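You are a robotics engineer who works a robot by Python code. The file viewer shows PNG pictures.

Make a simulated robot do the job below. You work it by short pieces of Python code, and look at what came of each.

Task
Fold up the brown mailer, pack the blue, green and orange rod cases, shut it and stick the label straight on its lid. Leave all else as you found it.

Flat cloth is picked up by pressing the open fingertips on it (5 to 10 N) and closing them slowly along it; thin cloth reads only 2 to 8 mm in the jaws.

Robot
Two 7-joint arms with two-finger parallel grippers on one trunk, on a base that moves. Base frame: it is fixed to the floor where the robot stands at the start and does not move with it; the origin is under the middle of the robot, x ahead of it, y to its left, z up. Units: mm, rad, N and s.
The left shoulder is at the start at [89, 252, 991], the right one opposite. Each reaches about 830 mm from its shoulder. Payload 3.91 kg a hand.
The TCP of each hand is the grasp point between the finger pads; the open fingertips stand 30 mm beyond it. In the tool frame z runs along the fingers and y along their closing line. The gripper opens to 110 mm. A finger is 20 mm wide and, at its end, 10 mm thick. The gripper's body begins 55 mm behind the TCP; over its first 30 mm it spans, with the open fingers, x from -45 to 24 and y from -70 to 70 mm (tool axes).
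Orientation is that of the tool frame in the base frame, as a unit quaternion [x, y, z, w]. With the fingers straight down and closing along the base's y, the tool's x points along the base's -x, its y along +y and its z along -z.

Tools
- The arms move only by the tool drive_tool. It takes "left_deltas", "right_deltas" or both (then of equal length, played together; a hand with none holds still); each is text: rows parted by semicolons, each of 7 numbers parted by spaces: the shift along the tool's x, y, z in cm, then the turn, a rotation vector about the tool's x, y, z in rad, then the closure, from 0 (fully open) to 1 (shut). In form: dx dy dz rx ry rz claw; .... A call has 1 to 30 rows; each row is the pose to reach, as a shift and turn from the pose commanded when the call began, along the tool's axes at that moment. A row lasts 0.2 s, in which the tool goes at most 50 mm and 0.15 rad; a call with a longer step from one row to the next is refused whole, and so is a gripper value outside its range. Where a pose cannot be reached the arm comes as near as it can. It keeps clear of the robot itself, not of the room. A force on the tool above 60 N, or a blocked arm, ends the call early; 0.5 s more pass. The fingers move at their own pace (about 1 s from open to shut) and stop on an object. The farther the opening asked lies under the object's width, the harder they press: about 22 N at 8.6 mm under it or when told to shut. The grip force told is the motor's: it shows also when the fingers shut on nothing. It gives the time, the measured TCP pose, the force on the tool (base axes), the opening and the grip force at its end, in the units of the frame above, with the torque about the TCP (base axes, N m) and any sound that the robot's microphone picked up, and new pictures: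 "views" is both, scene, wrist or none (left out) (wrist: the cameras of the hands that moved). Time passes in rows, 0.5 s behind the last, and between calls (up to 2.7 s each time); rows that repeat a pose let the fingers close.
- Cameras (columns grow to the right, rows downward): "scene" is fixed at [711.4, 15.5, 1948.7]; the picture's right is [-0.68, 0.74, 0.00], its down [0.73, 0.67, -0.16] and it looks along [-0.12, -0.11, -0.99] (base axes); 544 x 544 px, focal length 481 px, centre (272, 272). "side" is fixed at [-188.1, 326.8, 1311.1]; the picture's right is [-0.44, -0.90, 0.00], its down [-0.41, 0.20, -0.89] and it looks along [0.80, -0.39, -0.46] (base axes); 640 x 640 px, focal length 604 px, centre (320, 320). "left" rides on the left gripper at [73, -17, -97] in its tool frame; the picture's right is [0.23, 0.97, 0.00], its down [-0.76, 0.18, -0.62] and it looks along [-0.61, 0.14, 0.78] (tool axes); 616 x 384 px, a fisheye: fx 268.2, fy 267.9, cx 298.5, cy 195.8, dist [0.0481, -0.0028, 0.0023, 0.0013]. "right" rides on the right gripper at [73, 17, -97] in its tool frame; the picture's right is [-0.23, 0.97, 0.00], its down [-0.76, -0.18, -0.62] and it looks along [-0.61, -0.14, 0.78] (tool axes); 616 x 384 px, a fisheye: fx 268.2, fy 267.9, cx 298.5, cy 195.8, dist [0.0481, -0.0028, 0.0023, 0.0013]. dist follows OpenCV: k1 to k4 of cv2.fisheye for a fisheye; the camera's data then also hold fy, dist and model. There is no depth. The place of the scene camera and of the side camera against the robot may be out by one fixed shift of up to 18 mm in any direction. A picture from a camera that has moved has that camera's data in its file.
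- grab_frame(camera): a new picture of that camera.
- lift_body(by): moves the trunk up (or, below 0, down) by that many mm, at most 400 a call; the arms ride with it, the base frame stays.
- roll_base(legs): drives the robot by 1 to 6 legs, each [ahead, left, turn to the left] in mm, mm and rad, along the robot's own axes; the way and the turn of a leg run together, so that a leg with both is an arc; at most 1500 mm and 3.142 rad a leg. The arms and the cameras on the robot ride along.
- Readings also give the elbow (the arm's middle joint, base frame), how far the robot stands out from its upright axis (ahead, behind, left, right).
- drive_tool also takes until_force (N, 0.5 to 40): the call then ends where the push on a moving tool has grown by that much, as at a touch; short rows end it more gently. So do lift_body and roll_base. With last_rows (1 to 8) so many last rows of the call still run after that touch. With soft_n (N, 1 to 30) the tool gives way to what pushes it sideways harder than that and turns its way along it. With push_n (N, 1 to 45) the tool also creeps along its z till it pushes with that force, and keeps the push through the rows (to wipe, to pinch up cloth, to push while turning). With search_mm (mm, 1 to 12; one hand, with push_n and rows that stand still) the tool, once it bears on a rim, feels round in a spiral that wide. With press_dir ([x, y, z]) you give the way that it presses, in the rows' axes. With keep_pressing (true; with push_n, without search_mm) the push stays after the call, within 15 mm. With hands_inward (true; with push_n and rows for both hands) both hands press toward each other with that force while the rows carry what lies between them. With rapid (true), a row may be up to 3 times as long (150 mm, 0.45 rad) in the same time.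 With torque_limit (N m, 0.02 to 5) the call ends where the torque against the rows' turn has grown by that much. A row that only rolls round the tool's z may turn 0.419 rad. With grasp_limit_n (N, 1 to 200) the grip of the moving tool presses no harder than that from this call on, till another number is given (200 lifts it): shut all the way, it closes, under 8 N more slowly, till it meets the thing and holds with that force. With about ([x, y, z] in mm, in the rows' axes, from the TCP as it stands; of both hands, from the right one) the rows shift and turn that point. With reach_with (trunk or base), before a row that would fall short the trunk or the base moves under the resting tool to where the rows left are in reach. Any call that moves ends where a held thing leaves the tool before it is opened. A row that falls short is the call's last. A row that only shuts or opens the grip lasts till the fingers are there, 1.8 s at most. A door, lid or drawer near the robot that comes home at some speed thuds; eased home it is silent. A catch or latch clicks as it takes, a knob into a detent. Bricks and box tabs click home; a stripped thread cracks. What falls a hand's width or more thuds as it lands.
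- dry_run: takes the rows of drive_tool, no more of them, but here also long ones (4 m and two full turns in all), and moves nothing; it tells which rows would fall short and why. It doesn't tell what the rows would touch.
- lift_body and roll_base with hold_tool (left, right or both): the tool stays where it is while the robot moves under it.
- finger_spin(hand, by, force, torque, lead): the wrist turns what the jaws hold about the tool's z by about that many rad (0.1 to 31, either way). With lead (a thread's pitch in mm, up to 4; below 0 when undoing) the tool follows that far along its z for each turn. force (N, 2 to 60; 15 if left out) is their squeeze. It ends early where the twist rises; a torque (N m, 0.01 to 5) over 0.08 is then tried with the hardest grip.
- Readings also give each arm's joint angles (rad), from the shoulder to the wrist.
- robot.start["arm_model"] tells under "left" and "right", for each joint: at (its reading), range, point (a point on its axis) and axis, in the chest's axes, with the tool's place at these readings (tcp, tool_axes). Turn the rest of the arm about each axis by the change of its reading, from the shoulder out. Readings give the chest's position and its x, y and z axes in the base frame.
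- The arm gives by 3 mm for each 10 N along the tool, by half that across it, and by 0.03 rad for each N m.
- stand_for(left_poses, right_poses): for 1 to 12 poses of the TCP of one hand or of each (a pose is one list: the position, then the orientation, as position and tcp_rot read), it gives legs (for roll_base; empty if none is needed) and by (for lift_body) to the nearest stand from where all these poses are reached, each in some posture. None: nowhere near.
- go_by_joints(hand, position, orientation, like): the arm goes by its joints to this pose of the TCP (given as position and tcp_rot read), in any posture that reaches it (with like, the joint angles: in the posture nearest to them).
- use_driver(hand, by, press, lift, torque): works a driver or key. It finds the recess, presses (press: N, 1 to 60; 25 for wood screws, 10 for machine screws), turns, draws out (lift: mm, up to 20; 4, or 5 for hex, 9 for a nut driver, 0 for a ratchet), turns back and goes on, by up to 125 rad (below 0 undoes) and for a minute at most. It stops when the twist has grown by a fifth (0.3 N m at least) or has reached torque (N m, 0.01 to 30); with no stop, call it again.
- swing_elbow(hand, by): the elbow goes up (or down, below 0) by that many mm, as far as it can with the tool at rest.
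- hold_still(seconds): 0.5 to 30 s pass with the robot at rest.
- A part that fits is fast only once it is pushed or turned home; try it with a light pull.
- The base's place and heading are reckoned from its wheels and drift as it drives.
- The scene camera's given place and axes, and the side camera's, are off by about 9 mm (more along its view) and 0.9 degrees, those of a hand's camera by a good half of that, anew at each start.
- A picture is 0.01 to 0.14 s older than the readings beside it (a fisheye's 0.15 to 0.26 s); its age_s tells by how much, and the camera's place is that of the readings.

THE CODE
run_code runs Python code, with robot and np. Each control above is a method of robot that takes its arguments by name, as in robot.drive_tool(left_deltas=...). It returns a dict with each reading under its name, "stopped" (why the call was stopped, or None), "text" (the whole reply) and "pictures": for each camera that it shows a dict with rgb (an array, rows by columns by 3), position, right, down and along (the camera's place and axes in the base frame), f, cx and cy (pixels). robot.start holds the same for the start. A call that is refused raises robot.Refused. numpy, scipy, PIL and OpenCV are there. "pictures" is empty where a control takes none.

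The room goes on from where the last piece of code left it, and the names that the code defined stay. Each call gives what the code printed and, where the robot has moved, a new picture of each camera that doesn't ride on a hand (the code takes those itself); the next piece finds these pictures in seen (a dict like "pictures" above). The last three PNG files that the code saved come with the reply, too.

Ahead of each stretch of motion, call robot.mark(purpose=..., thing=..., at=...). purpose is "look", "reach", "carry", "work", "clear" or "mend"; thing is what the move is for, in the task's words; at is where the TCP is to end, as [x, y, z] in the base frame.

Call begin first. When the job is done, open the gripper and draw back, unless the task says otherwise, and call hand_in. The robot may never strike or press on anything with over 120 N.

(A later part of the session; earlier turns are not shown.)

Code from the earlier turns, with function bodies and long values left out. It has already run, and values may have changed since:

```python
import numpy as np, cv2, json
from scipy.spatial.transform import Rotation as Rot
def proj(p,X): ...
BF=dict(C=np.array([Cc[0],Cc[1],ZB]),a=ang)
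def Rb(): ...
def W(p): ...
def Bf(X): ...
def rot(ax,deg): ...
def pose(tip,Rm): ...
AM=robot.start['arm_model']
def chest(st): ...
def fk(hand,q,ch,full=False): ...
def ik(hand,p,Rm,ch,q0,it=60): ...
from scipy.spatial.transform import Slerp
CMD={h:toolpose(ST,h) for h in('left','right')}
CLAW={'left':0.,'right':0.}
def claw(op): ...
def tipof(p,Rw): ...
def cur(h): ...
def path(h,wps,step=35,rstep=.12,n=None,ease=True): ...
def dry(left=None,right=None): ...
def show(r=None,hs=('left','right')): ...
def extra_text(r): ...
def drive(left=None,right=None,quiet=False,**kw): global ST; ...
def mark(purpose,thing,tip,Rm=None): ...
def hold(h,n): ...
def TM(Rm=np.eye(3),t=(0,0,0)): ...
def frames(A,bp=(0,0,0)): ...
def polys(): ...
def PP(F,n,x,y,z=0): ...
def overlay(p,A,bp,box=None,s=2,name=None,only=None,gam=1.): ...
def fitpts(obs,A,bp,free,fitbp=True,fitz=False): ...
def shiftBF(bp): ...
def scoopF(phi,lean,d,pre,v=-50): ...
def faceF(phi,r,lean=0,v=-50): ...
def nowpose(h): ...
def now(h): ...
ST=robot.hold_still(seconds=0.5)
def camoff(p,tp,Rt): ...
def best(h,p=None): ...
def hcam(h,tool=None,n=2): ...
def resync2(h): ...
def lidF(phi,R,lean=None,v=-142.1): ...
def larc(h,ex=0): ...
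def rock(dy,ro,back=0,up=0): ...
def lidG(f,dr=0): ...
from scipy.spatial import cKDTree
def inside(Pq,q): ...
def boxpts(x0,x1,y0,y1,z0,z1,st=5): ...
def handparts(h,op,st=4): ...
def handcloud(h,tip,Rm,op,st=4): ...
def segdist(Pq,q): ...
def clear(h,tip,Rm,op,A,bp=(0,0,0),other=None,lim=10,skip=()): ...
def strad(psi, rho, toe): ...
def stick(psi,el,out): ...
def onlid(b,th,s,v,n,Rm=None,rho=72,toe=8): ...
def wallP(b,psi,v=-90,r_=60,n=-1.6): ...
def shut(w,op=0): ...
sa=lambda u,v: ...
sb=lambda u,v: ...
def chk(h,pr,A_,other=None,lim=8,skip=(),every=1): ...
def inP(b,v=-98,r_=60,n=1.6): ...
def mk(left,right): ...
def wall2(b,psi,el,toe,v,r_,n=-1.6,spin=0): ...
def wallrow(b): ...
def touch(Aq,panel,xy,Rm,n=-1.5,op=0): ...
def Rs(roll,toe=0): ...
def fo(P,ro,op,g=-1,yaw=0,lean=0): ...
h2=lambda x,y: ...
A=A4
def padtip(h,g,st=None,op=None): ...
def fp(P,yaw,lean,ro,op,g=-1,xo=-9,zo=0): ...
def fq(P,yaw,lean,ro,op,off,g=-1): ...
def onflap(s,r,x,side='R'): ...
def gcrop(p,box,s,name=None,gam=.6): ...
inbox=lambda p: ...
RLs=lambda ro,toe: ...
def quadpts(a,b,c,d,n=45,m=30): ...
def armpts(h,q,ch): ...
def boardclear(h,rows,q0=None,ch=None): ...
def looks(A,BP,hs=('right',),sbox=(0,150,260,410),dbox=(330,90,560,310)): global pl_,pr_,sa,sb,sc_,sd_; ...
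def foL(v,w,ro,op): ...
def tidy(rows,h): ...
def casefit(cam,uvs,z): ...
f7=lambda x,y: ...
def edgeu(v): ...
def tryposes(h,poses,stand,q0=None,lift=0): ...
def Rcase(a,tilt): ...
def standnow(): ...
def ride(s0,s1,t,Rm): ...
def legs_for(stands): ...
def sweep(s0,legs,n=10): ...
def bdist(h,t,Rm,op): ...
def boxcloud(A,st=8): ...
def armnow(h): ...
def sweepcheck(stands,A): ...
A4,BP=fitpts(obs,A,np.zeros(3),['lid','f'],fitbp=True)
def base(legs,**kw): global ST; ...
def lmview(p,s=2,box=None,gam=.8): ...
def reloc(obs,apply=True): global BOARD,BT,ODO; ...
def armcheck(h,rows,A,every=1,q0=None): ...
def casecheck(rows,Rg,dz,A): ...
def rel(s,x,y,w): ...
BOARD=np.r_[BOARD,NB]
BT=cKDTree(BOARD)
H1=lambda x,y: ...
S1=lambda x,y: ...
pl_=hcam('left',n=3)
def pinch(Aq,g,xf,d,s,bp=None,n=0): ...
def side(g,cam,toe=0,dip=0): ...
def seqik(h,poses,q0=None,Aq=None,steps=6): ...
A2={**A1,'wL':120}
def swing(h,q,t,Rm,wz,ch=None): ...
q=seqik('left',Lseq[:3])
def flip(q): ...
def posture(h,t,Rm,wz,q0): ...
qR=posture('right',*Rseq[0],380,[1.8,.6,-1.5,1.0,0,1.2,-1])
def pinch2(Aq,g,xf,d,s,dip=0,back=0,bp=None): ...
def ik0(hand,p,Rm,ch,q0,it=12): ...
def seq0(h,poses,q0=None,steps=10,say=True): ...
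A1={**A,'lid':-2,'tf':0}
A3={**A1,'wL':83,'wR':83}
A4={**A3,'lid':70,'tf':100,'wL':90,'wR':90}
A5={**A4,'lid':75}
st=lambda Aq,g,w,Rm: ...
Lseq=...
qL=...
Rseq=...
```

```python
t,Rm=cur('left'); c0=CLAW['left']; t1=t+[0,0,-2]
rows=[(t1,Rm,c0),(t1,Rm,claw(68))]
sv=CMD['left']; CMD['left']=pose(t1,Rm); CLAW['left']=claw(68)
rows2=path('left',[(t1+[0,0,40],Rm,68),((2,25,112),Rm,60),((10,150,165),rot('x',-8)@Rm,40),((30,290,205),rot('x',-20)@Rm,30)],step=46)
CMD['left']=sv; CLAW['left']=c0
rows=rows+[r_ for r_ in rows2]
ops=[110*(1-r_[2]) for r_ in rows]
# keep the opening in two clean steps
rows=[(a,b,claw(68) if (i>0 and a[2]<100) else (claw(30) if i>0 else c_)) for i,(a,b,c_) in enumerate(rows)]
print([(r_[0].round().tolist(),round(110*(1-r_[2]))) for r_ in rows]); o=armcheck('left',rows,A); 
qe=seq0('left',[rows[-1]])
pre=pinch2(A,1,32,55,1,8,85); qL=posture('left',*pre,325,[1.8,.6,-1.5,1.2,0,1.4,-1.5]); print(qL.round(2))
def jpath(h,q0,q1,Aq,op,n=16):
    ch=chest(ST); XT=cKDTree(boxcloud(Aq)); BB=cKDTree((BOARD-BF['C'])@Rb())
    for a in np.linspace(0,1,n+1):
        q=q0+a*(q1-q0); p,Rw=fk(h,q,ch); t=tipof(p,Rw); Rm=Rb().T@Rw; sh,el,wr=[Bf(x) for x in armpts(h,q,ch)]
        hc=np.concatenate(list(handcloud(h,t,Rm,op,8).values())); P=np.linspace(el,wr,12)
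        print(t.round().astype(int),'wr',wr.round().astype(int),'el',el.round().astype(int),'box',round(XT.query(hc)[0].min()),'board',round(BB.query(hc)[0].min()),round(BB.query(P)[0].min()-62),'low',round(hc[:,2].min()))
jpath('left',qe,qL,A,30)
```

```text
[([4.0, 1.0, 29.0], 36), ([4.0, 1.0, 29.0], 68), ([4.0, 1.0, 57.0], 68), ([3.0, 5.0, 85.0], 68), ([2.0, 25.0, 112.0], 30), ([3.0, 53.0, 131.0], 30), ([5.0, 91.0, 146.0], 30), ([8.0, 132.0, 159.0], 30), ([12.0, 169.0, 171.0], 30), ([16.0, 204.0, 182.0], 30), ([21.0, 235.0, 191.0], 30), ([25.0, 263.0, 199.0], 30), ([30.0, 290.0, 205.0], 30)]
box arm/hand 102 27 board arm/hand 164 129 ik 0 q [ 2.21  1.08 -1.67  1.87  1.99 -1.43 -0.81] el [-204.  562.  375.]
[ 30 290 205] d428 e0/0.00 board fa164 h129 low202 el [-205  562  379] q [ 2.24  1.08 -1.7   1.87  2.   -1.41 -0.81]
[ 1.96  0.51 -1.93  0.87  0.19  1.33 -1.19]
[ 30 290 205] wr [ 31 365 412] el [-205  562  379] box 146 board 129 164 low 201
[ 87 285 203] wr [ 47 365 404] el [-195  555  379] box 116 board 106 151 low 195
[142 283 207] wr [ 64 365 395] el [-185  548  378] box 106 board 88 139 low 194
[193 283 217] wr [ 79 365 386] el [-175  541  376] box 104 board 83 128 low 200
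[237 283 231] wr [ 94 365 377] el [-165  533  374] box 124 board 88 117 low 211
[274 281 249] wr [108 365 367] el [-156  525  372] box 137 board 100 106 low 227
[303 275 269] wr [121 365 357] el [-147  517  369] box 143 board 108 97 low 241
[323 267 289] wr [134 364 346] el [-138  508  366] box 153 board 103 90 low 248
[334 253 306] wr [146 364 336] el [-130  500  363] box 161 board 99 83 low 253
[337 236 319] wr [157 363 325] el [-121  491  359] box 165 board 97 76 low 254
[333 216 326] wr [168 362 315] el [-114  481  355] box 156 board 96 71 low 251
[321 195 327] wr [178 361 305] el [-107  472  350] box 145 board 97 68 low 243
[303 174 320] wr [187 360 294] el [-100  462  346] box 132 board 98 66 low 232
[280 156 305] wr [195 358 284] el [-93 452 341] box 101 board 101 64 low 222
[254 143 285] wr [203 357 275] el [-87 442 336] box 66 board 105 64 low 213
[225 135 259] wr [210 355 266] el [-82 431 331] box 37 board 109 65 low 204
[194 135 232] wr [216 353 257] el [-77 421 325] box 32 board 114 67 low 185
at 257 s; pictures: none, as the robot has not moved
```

```python
mark('clear','orange rod case',rows[-1][0],rows[-1][1])
r=drive(left=rows)
looks(A,BP,hs=('left',))
```

```text
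>> left joints allow a turn about the tool's z of: [2.269, -3.84] | stops so far: 2
L tip [ 27.8 290.5 205.7] cmd [ 30. 290. 205.] dR [-0.1 -0.2 -0. ] F [ 0.2  0.6 -1. ] T [0.03 0.04 0.01] op 30.4 g 0.0 q [ 2.2   1.09 -1.64  1.88  1.98 -1.44 -0.8 ]
R tip [-159.  -407.4  150.3] cmd [-158.4 -407.9  150.1] dR [-0.1  0.2  0.1] F [-0.3  1.   0.2] T [-0.02  0.01  0.01] op 50.4 g 0.1 q [ 1.91  1.89 -1.4   2.33  1.81 -1.57  1.52]
at 260 s; pictures: scene, side, a.png, b.png, c.png
```

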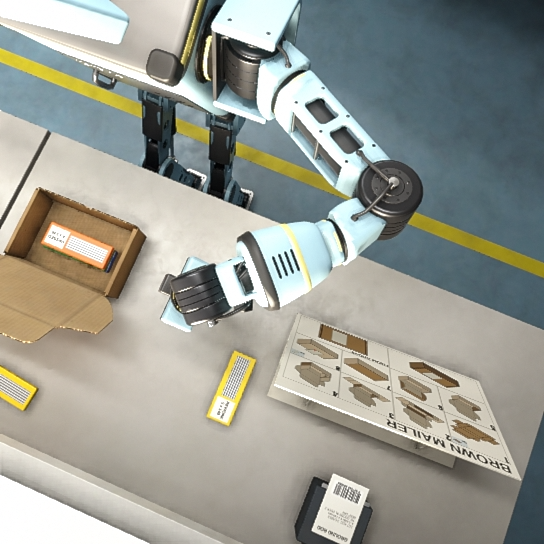

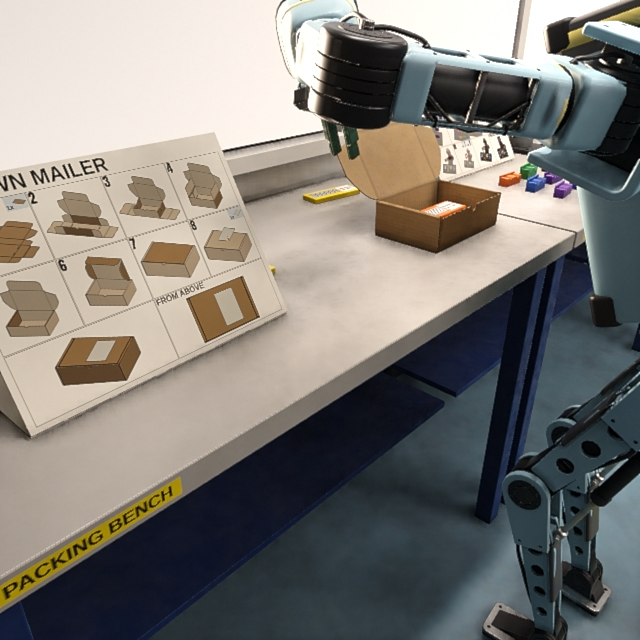

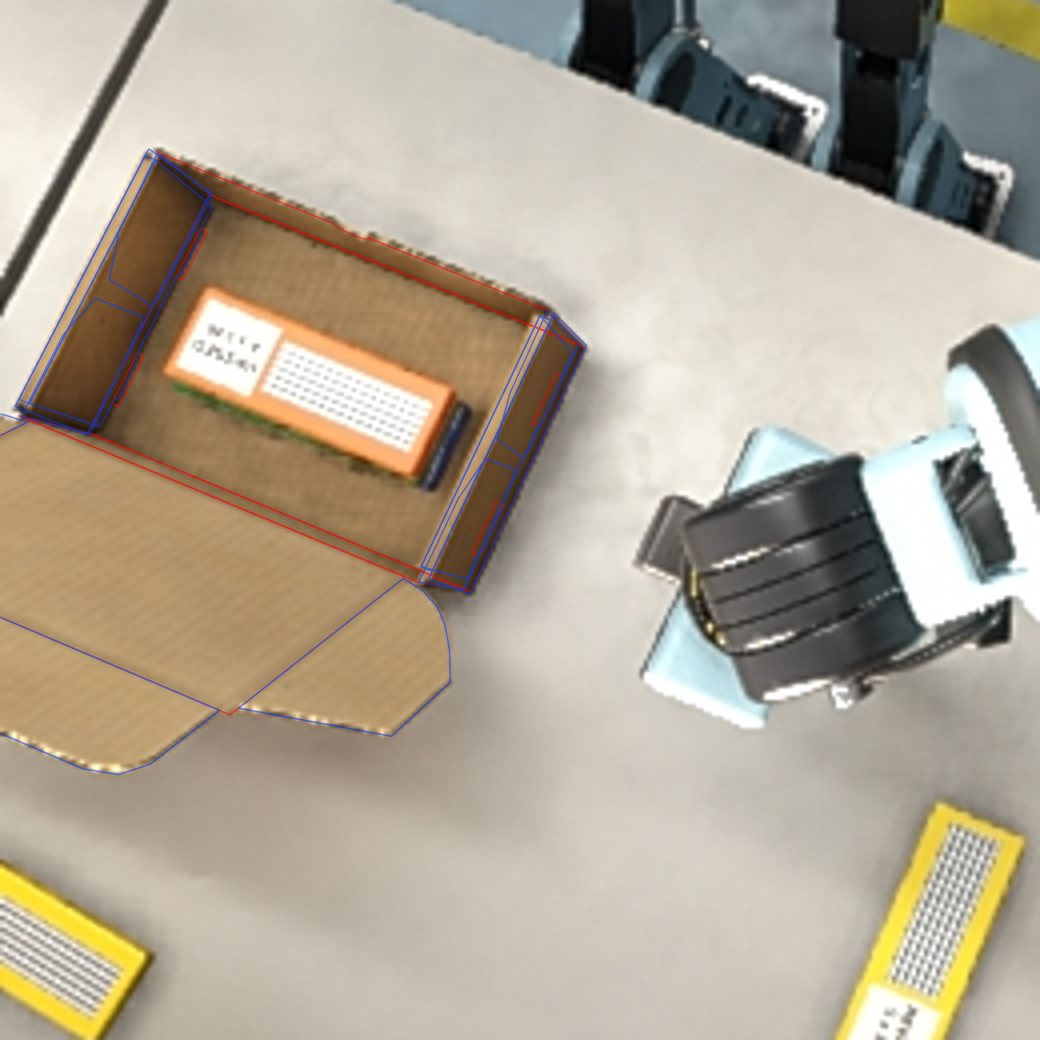

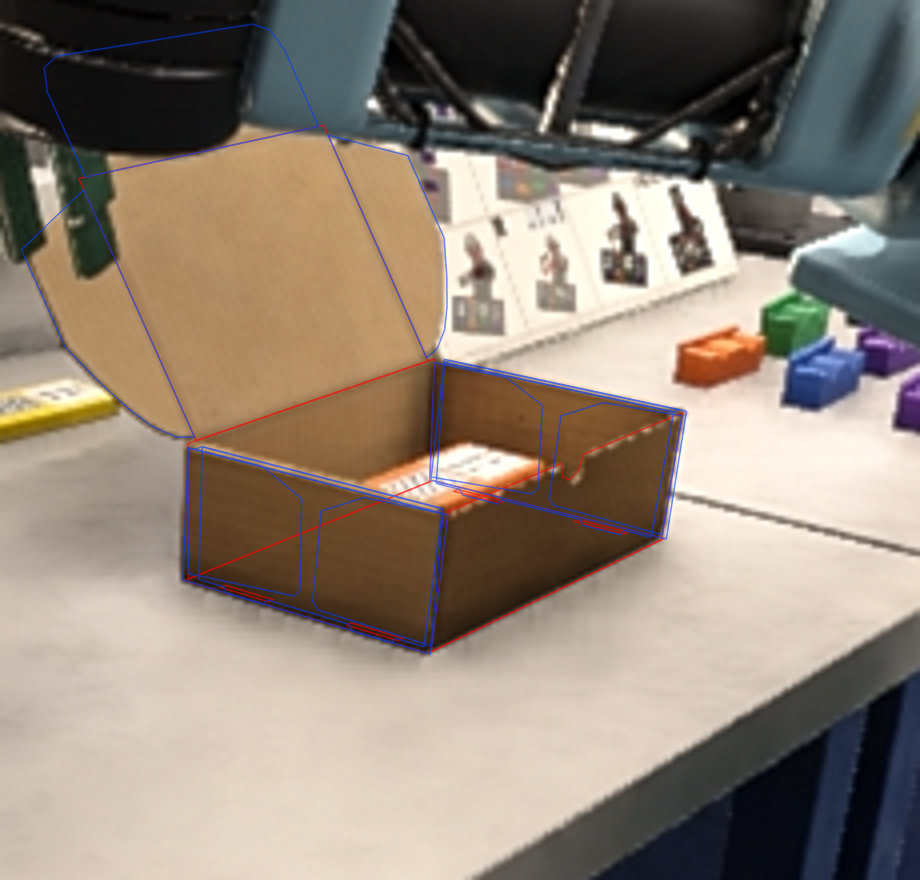

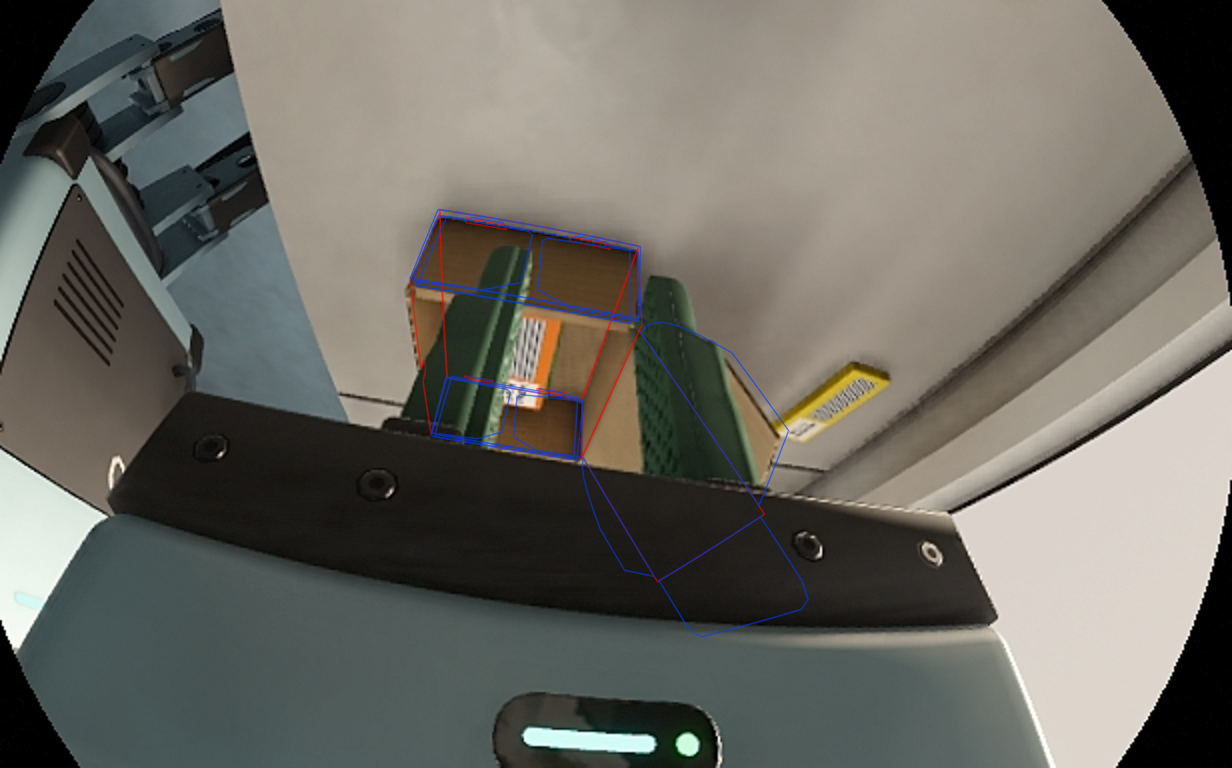

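```python
PL_a=pl_
overlay(pl_,A,BP,(195,95,405,245),6,'a.png',gam=.6); gcrop(pl_,(195,95,405,245),6,'b.png',gam=.6)
```

```text
at 260 s; pictures: a.png, b.png
```

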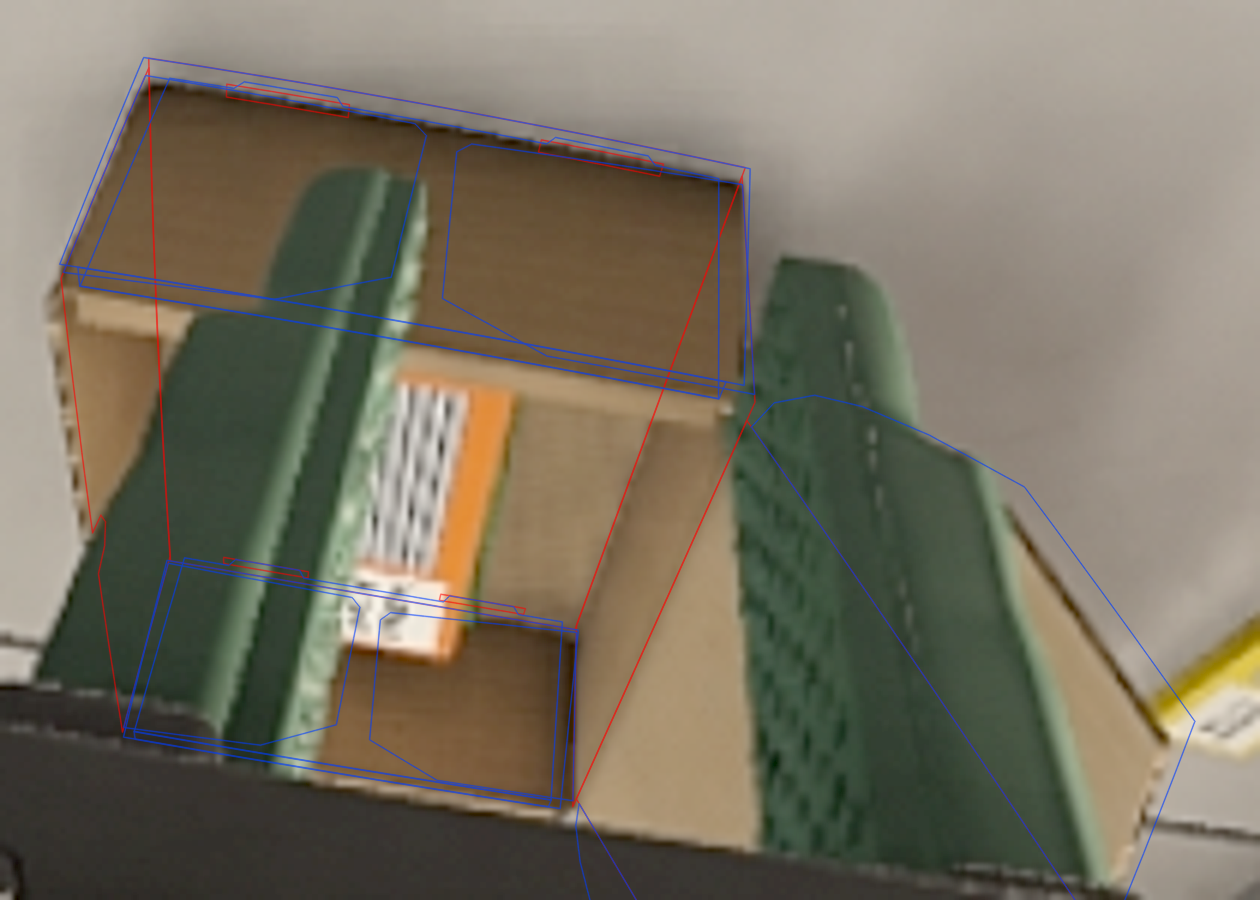

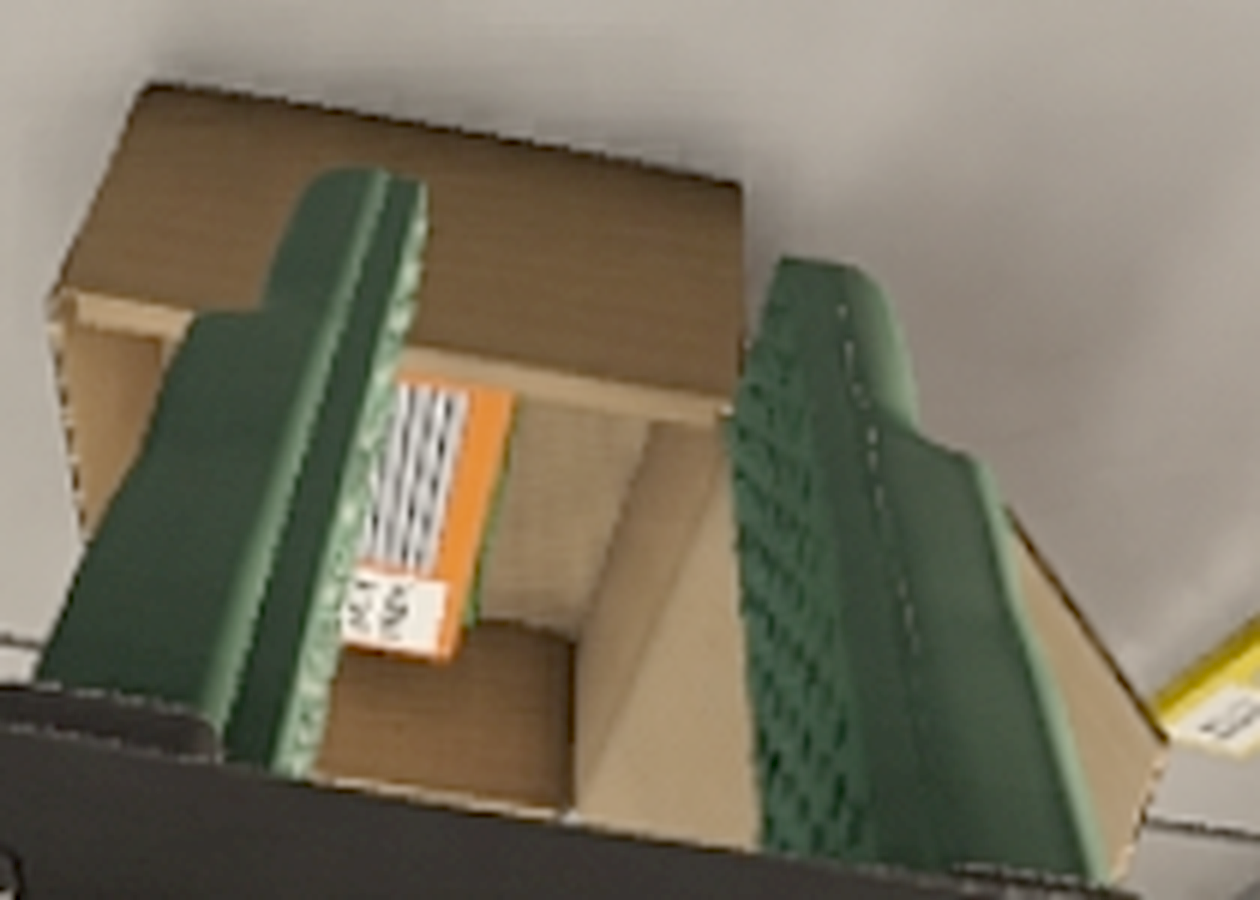

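```python
F=frames(A,BP); z6=lambda x,y:np.array([195+x/6,95+y/6])
cands={k:PP(F,*v) for k,v in {'a':('sL',72.6,77.5),'b':('sL',0,77.5),'c':('sL',0,-77.5),'d':('wL',63.5,-119.5),'e':('rR',0,73.2),'e2':('rR',0,-73.2)}.items()}
for k,X in cands.items(): print(k,X.round(1),((proj(PL_a,W(X))-[195,95])*6).round())
```

```text
a [-74.8 128.4  72.9] [ 59. 264.]
b [-74.8 127.2   0.3] [143.  57.]
c [ 80.1 123.9   0.3] [750. 168.]
d [153.3 175.7 171.5] [1194.  721.]
e [  70.8 -111.3   72.9] [551. 800.]
e2 [ -75.5 -108.2   72.9] [134. 731.]
at 260 s; pictures: none, as the robot has not moved
```

```python
obs=[(PL_a,cands['a'],z6(58,287)),(PL_a,cands['b'],z6(145,84)),(PL_a,cands['c'],z6(741,186)),(PL_a,cands['d'],z6(1169,741)),(PL_a,cands['e'],z6(549,808))]
x=reloc(obs)
pre=pinch2(A,1,32,55,1,8,88); qL=posture('left',*pre,325,[1.8,.6,-1.5,1.2,0,1.4,-1.5]); print(qL.round(2),pre[0])
print(standnow())
def byjoints(h,tip,Rm,like):
    global ST
    p,Rw=pose(tip,Rm); r=robot.go_by_joints(hand=h,position=[float(x) for x in p],orientation=[float(x) for x in Rot.from_matrix(Rw).as_quat()],like=[float(x) for x in like]); ST=r
    CMD[h]=(p,Rw)
    if r['stopped']: print('STOPPED',r['stopped']); resync2(h)
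    extra_text(r); show(); print('elbow',Bf(r[h+'_elbow']).round()); return r
jpath('left',np.array(ST['left_joint angles']),qL,A,30,n=8)
```

```text
reloc [-0.11 -8.17  0.26] res [ 0.3  0.3 -0.5 -0.3 -0.2  0.5  0.3 -0.4 -0.1  0.1]
[ 1.96  0.52 -1.9   0.89  0.16  1.31 -1.18] [194.54361086 138.11125008 231.87787567]
[-4.27270865e+02  4.00602221e+01 -5.68275210e-02]
[ 30 299 206] wr [ 30 374 413] el [-204  572  373] box 153 board 125 160 low 203
[141 290 208] wr [ 63 374 396] el [-183  558  371] box 113 board 82 134 low 196
[236 288 232] wr [ 93 373 377] el [-164  543  368] box 128 board 81 112 low 212
[302 281 270] wr [121 371 357] el [-145  527  363] box 148 board 103 92 low 241
[334 258 307] wr [146 369 336] el [-128  510  357] box 164 board 95 77 low 254
[332 221 327] wr [168 367 315] el [-112  491  350] box 161 board 92 65 low 252
[303 179 321] wr [187 364 294] el [-98 472 342] box 136 board 95 60 low 232
[254 146 286] wr [203 360 275] el [-86 451 333] box 69 board 102 58 low 213
[195 138 232] wr [217 356 257] el [-75 430 323] box 35 board 111 62 low 186
at 260 s; pictures: none, as the robot has not moved
```

```python
gp=pinch2(A,1,32,55,1,8)
mark('reach','mailer tuck flap',*gp)
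r=byjoints('left',*pre,qL)
looks(A,BP,hs=('left',))
```

```text
>> stops so far: 2
L tip [194.6 138.  231.4] cmd [194.5 138.1 231.9] dR [-0.   0.1 -0. ] F [0.1 0.2 0.1] T [-0.   -0.03  0.01] op 30.4 g 0.0 q [ 1.97  0.5  -1.97  0.88  0.23  1.32 -1.21]
R tip [-160.7 -398.1  150.4] cmd [-160.1 -399.   150.1] dR [-0.1  0.1  0.1] F [0.  0.3 0.4] T [-0.02  0.02  0.  ] op 50.4 g 0.0 q [ 1.91  1.88 -1.42  2.32  1.8  -1.56  1.52]
elbow [-75. 428. 330.]
at 265 s; pictures: scene, side, a.png, b.png, c.png
```

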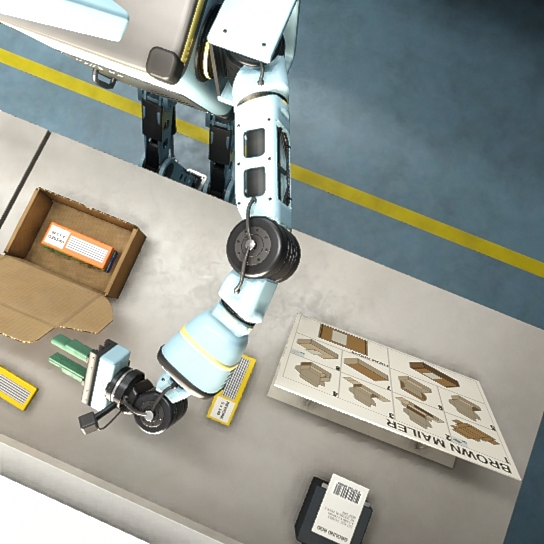

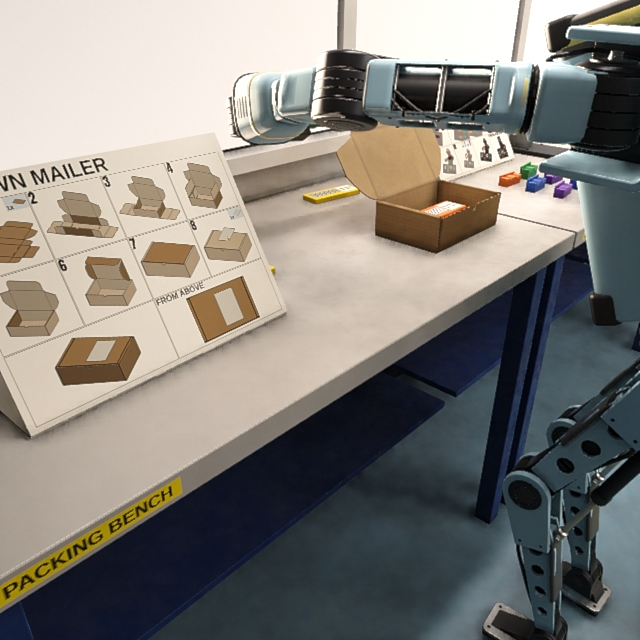

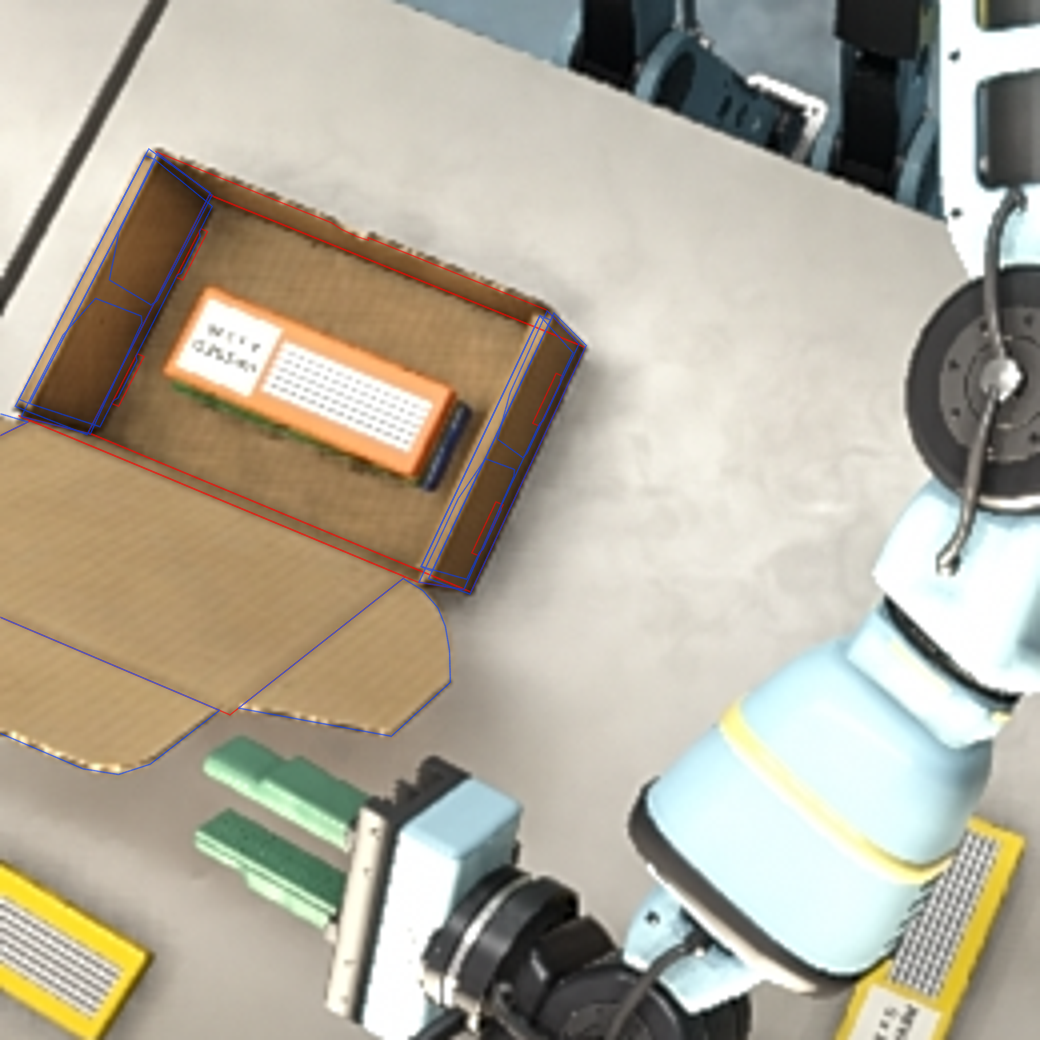

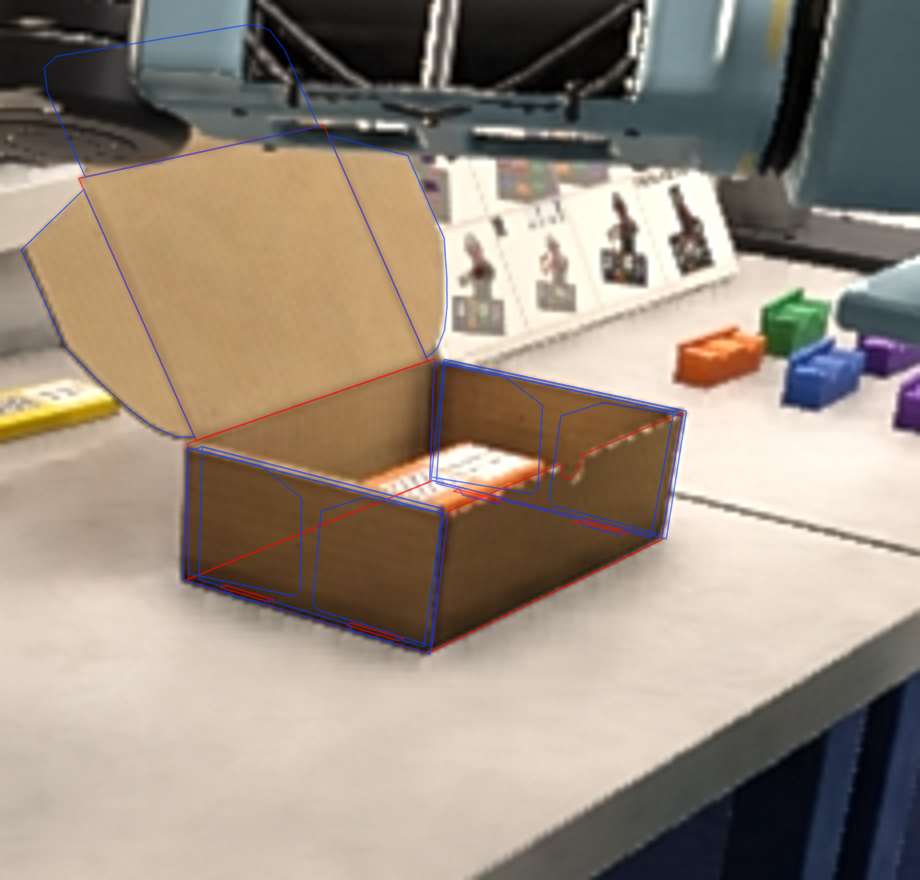

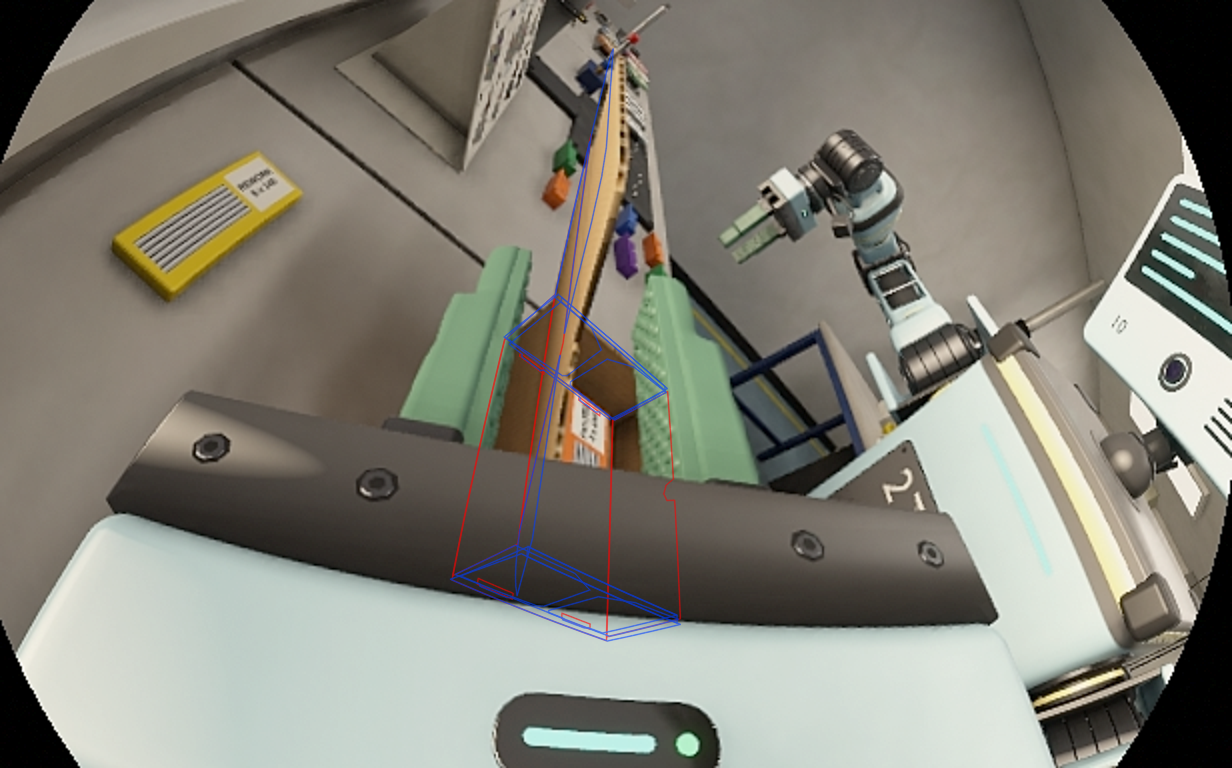

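```python
A['lid']=-30.0; A['wR']=0
gp=pinch2(A,1,32,55,1,8)
rows=path('left',[(*gp,30)],n=4); rows+=[shut(rows[-1],0)]
chk('left',rows[:-1],A,lim=8)
r=drive(left=rows)
pl_=hcam('left'); overlay(pl_,A,BP,None,2,'a.png',gam=.8)
```

```text
>> left joints allow a turn about the tool's z of: [2.094, -4.363] | stops so far: 2
L tip [183.2  52.2 223.3] cmd [183.5  51.2 223.3] dR [-0.  -0.1  0.2] F [-0.2 -0.1 -0.5] T [0.08 0.02 0.06] op 2.5 g 22.5 q [ 1.95  0.42 -1.92  1.    0.21  1.1  -1.22]
R tip [-160.7 -398.2  150.4] cmd [-160.1 -399.   150.1] dR [-0.1  0.1  0.1] F [0.  0.1 0.1] T [ 0.01 -0.05  0.03] op 50.4 g 0.0 q [ 1.91  1.88 -1.42  2.32  1.8  -1.56  1.52]
at 267 s; pictures: scene, side, a.png
```

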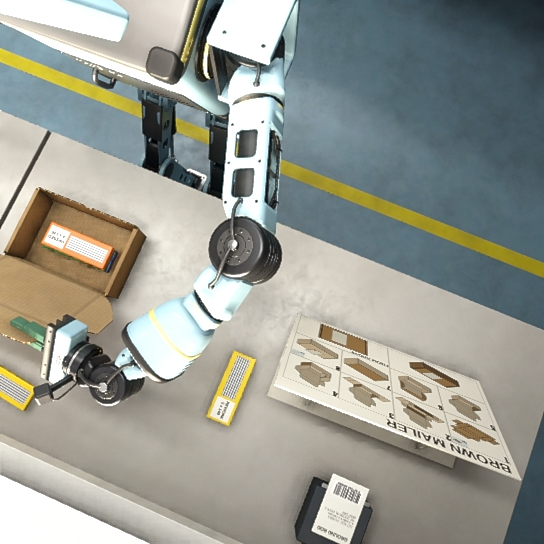

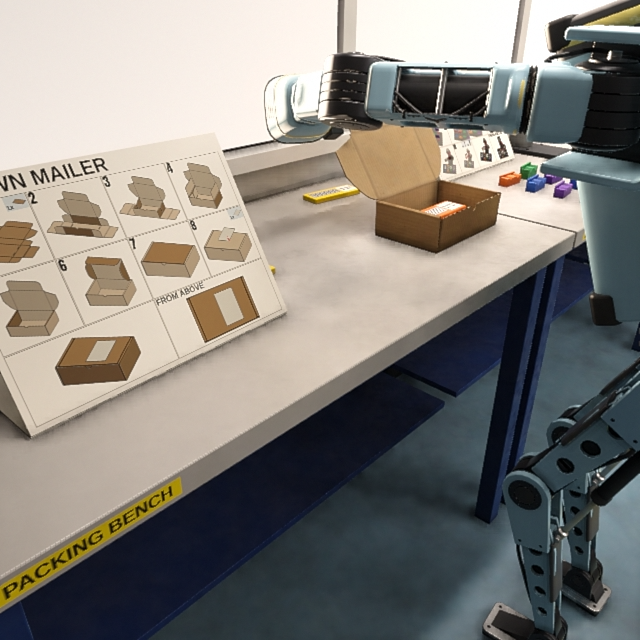

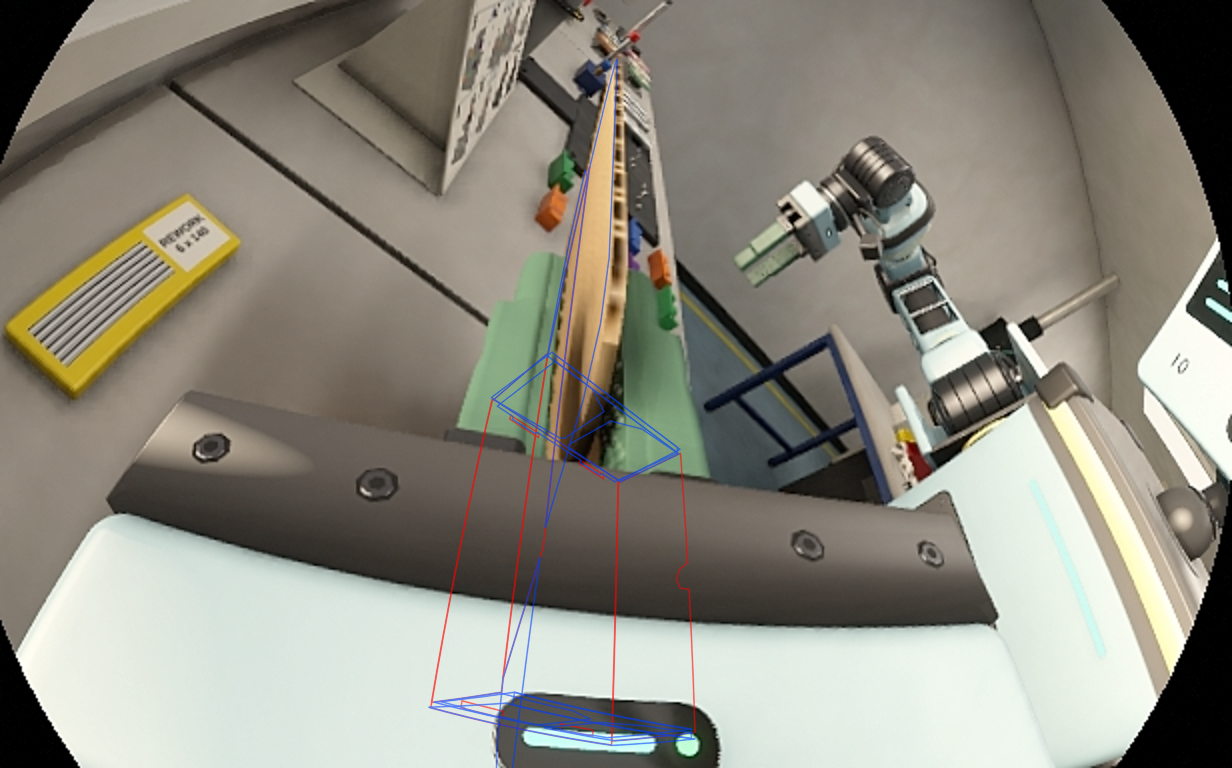

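```python
def blend(Aa,Ab,s): return {k:Aa[k]+s*(Ab[k]-Aa[k]) for k in Aa}
def sm(n): x=np.arange(1,n+1)/n; return x-0.35*np.sin(2*np.pi*x)/(2*np.pi)
A1={**A,'lid':-4.,'tf':15.}
rowsL=[(*pinch2(blend(A,A1,s),1,32,55,1,8),1.) for s in sm(8)]
wn=lambda g:'wL' if g>0 else 'wR'
def stick(Aq,g,w,Rm,n=-1.4,xy=(50,98)): return touch({**Aq,wn(g):w},wn(g),(xy[0],-g*xy[1]),Rm,n),Rm
R0s=side(-1,135,15,45); tp,_=stick(A1,-1,0,R0s,n=-16)
rowsR=path('right',[((20,-310,200),side(-1,115,8,65),20),(tp+[8,-45,22],R0s,0),(tp,R0s,0)],step=42)
rowsR=tidy(rowsR,'right')
print(len(rowsR),[(r_[0].round().tolist(),round(110*(1-r_[2]))) for r_ in rowsR])
Ai=lambda i:blend(A,A1,sm(8)[min(max(i-1,0),7)])
chk('right',rowsR,Ai,lim=25); o=armcheck('right',rowsR,A1); o=armcheck('left',rowsL,A1)
ws=np.linspace(0,122,9); tt=lambda w:15-40*w/122
seq0('right',[rowsR[4],rowsR[-1]]+[stick(A1,-1,w,side(-1,135,tt(w),45)) for w in ws[::2]]);
dry(left=rowsL,right=rowsR);
```

```text
15 [([-135.0, -390.0, 160.0], 46), ([-110.0, -379.0, 169.0], 43), ([-84.0, -368.0, 178.0], 39), ([-57.0, -355.0, 186.0], 34), ([-30.0, -341.0, 193.0], 30), ([-3.0, -325.0, 198.0], 25), ([22.0, -308.0, 200.0], 20), ([49.0, -291.0, 200.0], 16), ([75.0, -274.0, 198.0], 12), ([98.0, -256.0, 197.0], 9), ([115.0, -238.0, 194.0], 6), ([125.0, -220.0, 191.0], 6), ([129.0, -202.0, 188.0], 0), ([127.0, -181.0, 179.0], 0), ([121.0, -157.0, 166.0], 0)]
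13 [ 127. -181.  179.] {'fin+/wR': 24.6, 'fin-/wR': 23.4}
14 [ 121. -157.  166.] {'fin+/wR': 19.2, 'fin-/wR': 14.6}
box arm/hand 138 16 board arm/hand 114 114 ik 0 q [ 1.77  0.76 -1.32  1.27  2.18 -1.49  1.01] el [-124. -423.  296.]
box arm/hand 69 1 board arm/hand 116 172 ik 0 q [ 1.98  0.72 -1.78  1.62  0.03  0.67 -1.81] el [-112.  488.  337.]
[ -30 -341  193] d418 e0/0.00 board fa310 h260 low188 el [-301 -537  337] q [ 1.95  1.41 -1.37  1.92  1.96 -1.62  1.57]
[ 121 -157  166] d552 e0/0.00 board fa114 h114 low154 el [-124 -423  299] q [ 1.78  0.76 -1.34  1.27  2.2  -1.48  1.  ]
[ 106 -157  168] d537 e0/0.00 board fa128 h128 low156 el [-134 -434  299] q [ 1.78  0.81 -1.34  1.35  2.2  -1.46  1.04]
[  77 -156  172] d483 e0/0.00 board fa179 h179 low160 el [-172 -471  301] q [ 1.76  0.97 -1.34  1.63  2.16 -1.26  1.27]
[  54 -139  176] d430 e0/0.00 board fa227 h222 low163 el [-197 -490  306] q [ 1.77  1.06 -1.36  1.86  2.06 -1.07  1.54]
[  43 -115  177] d388 e0/0.00 board fa265 h251 low165 el [-203 -495  312] q [ 1.81  1.09 -1.41  2.03  1.87 -0.92  1.88]
[ 46 -88 177] d363 e0/0.00 board fa294 h274 low165 el [-190 -486  317] q [ 1.85  1.04 -1.46  2.13  1.6  -0.84  2.29]
every row is in reach
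at 267 s; pictures: scene, side
```

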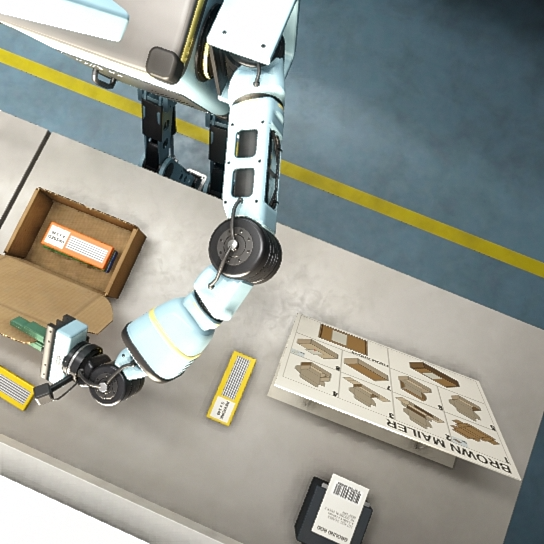

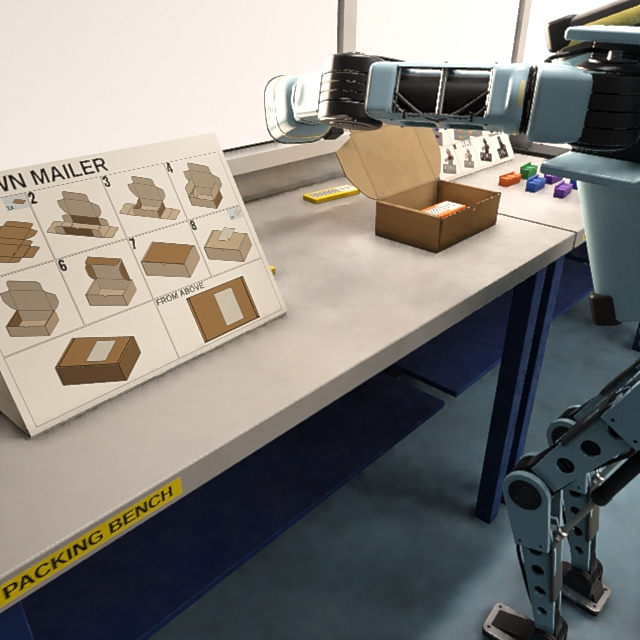

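```python
mark('work','mailer lid',*rowsL[-1][:2])
r=drive(left=rowsL,right=rowsR); A=dict(A1)
print(Bf(ST['left_elbow']).round(),Bf(ST['right_elbow']).round())
looks(A,BP,hs=('left','right'))
```

```text
>> left joints allow a turn about the tool's z of: [1.92, -5.411] | right joints allow a turn about the tool's z of: [2.094, -4.014] | stops so far: 2
L tip [ 99.4  51.9 253.2] cmd [ 99.3  53.  252.5] dR [0.  0.2 0.1] F [-0.5  0.1  2. ] T [-0.02  0.18 -0.04] op 2.6 g 21.7 q [ 1.98  0.72 -1.78  1.63  0.02  0.66 -1.8 ]
R tip [ 120.9 -157.1  166.5] cmd [ 120.8 -157.2  166.4] dR [-0.  -0.1 -0. ] F [ 0.3 -0.3 -0.6] T [0.02 0.   0.01] op 0.3 g 16.3 q [ 1.75  0.76 -1.29  1.28  2.16 -1.5   1.02]
[-111.  491.  335.] [-124. -423.  291.]
at 270 s; pictures: scene, side, a.png, b.png, c.png
```

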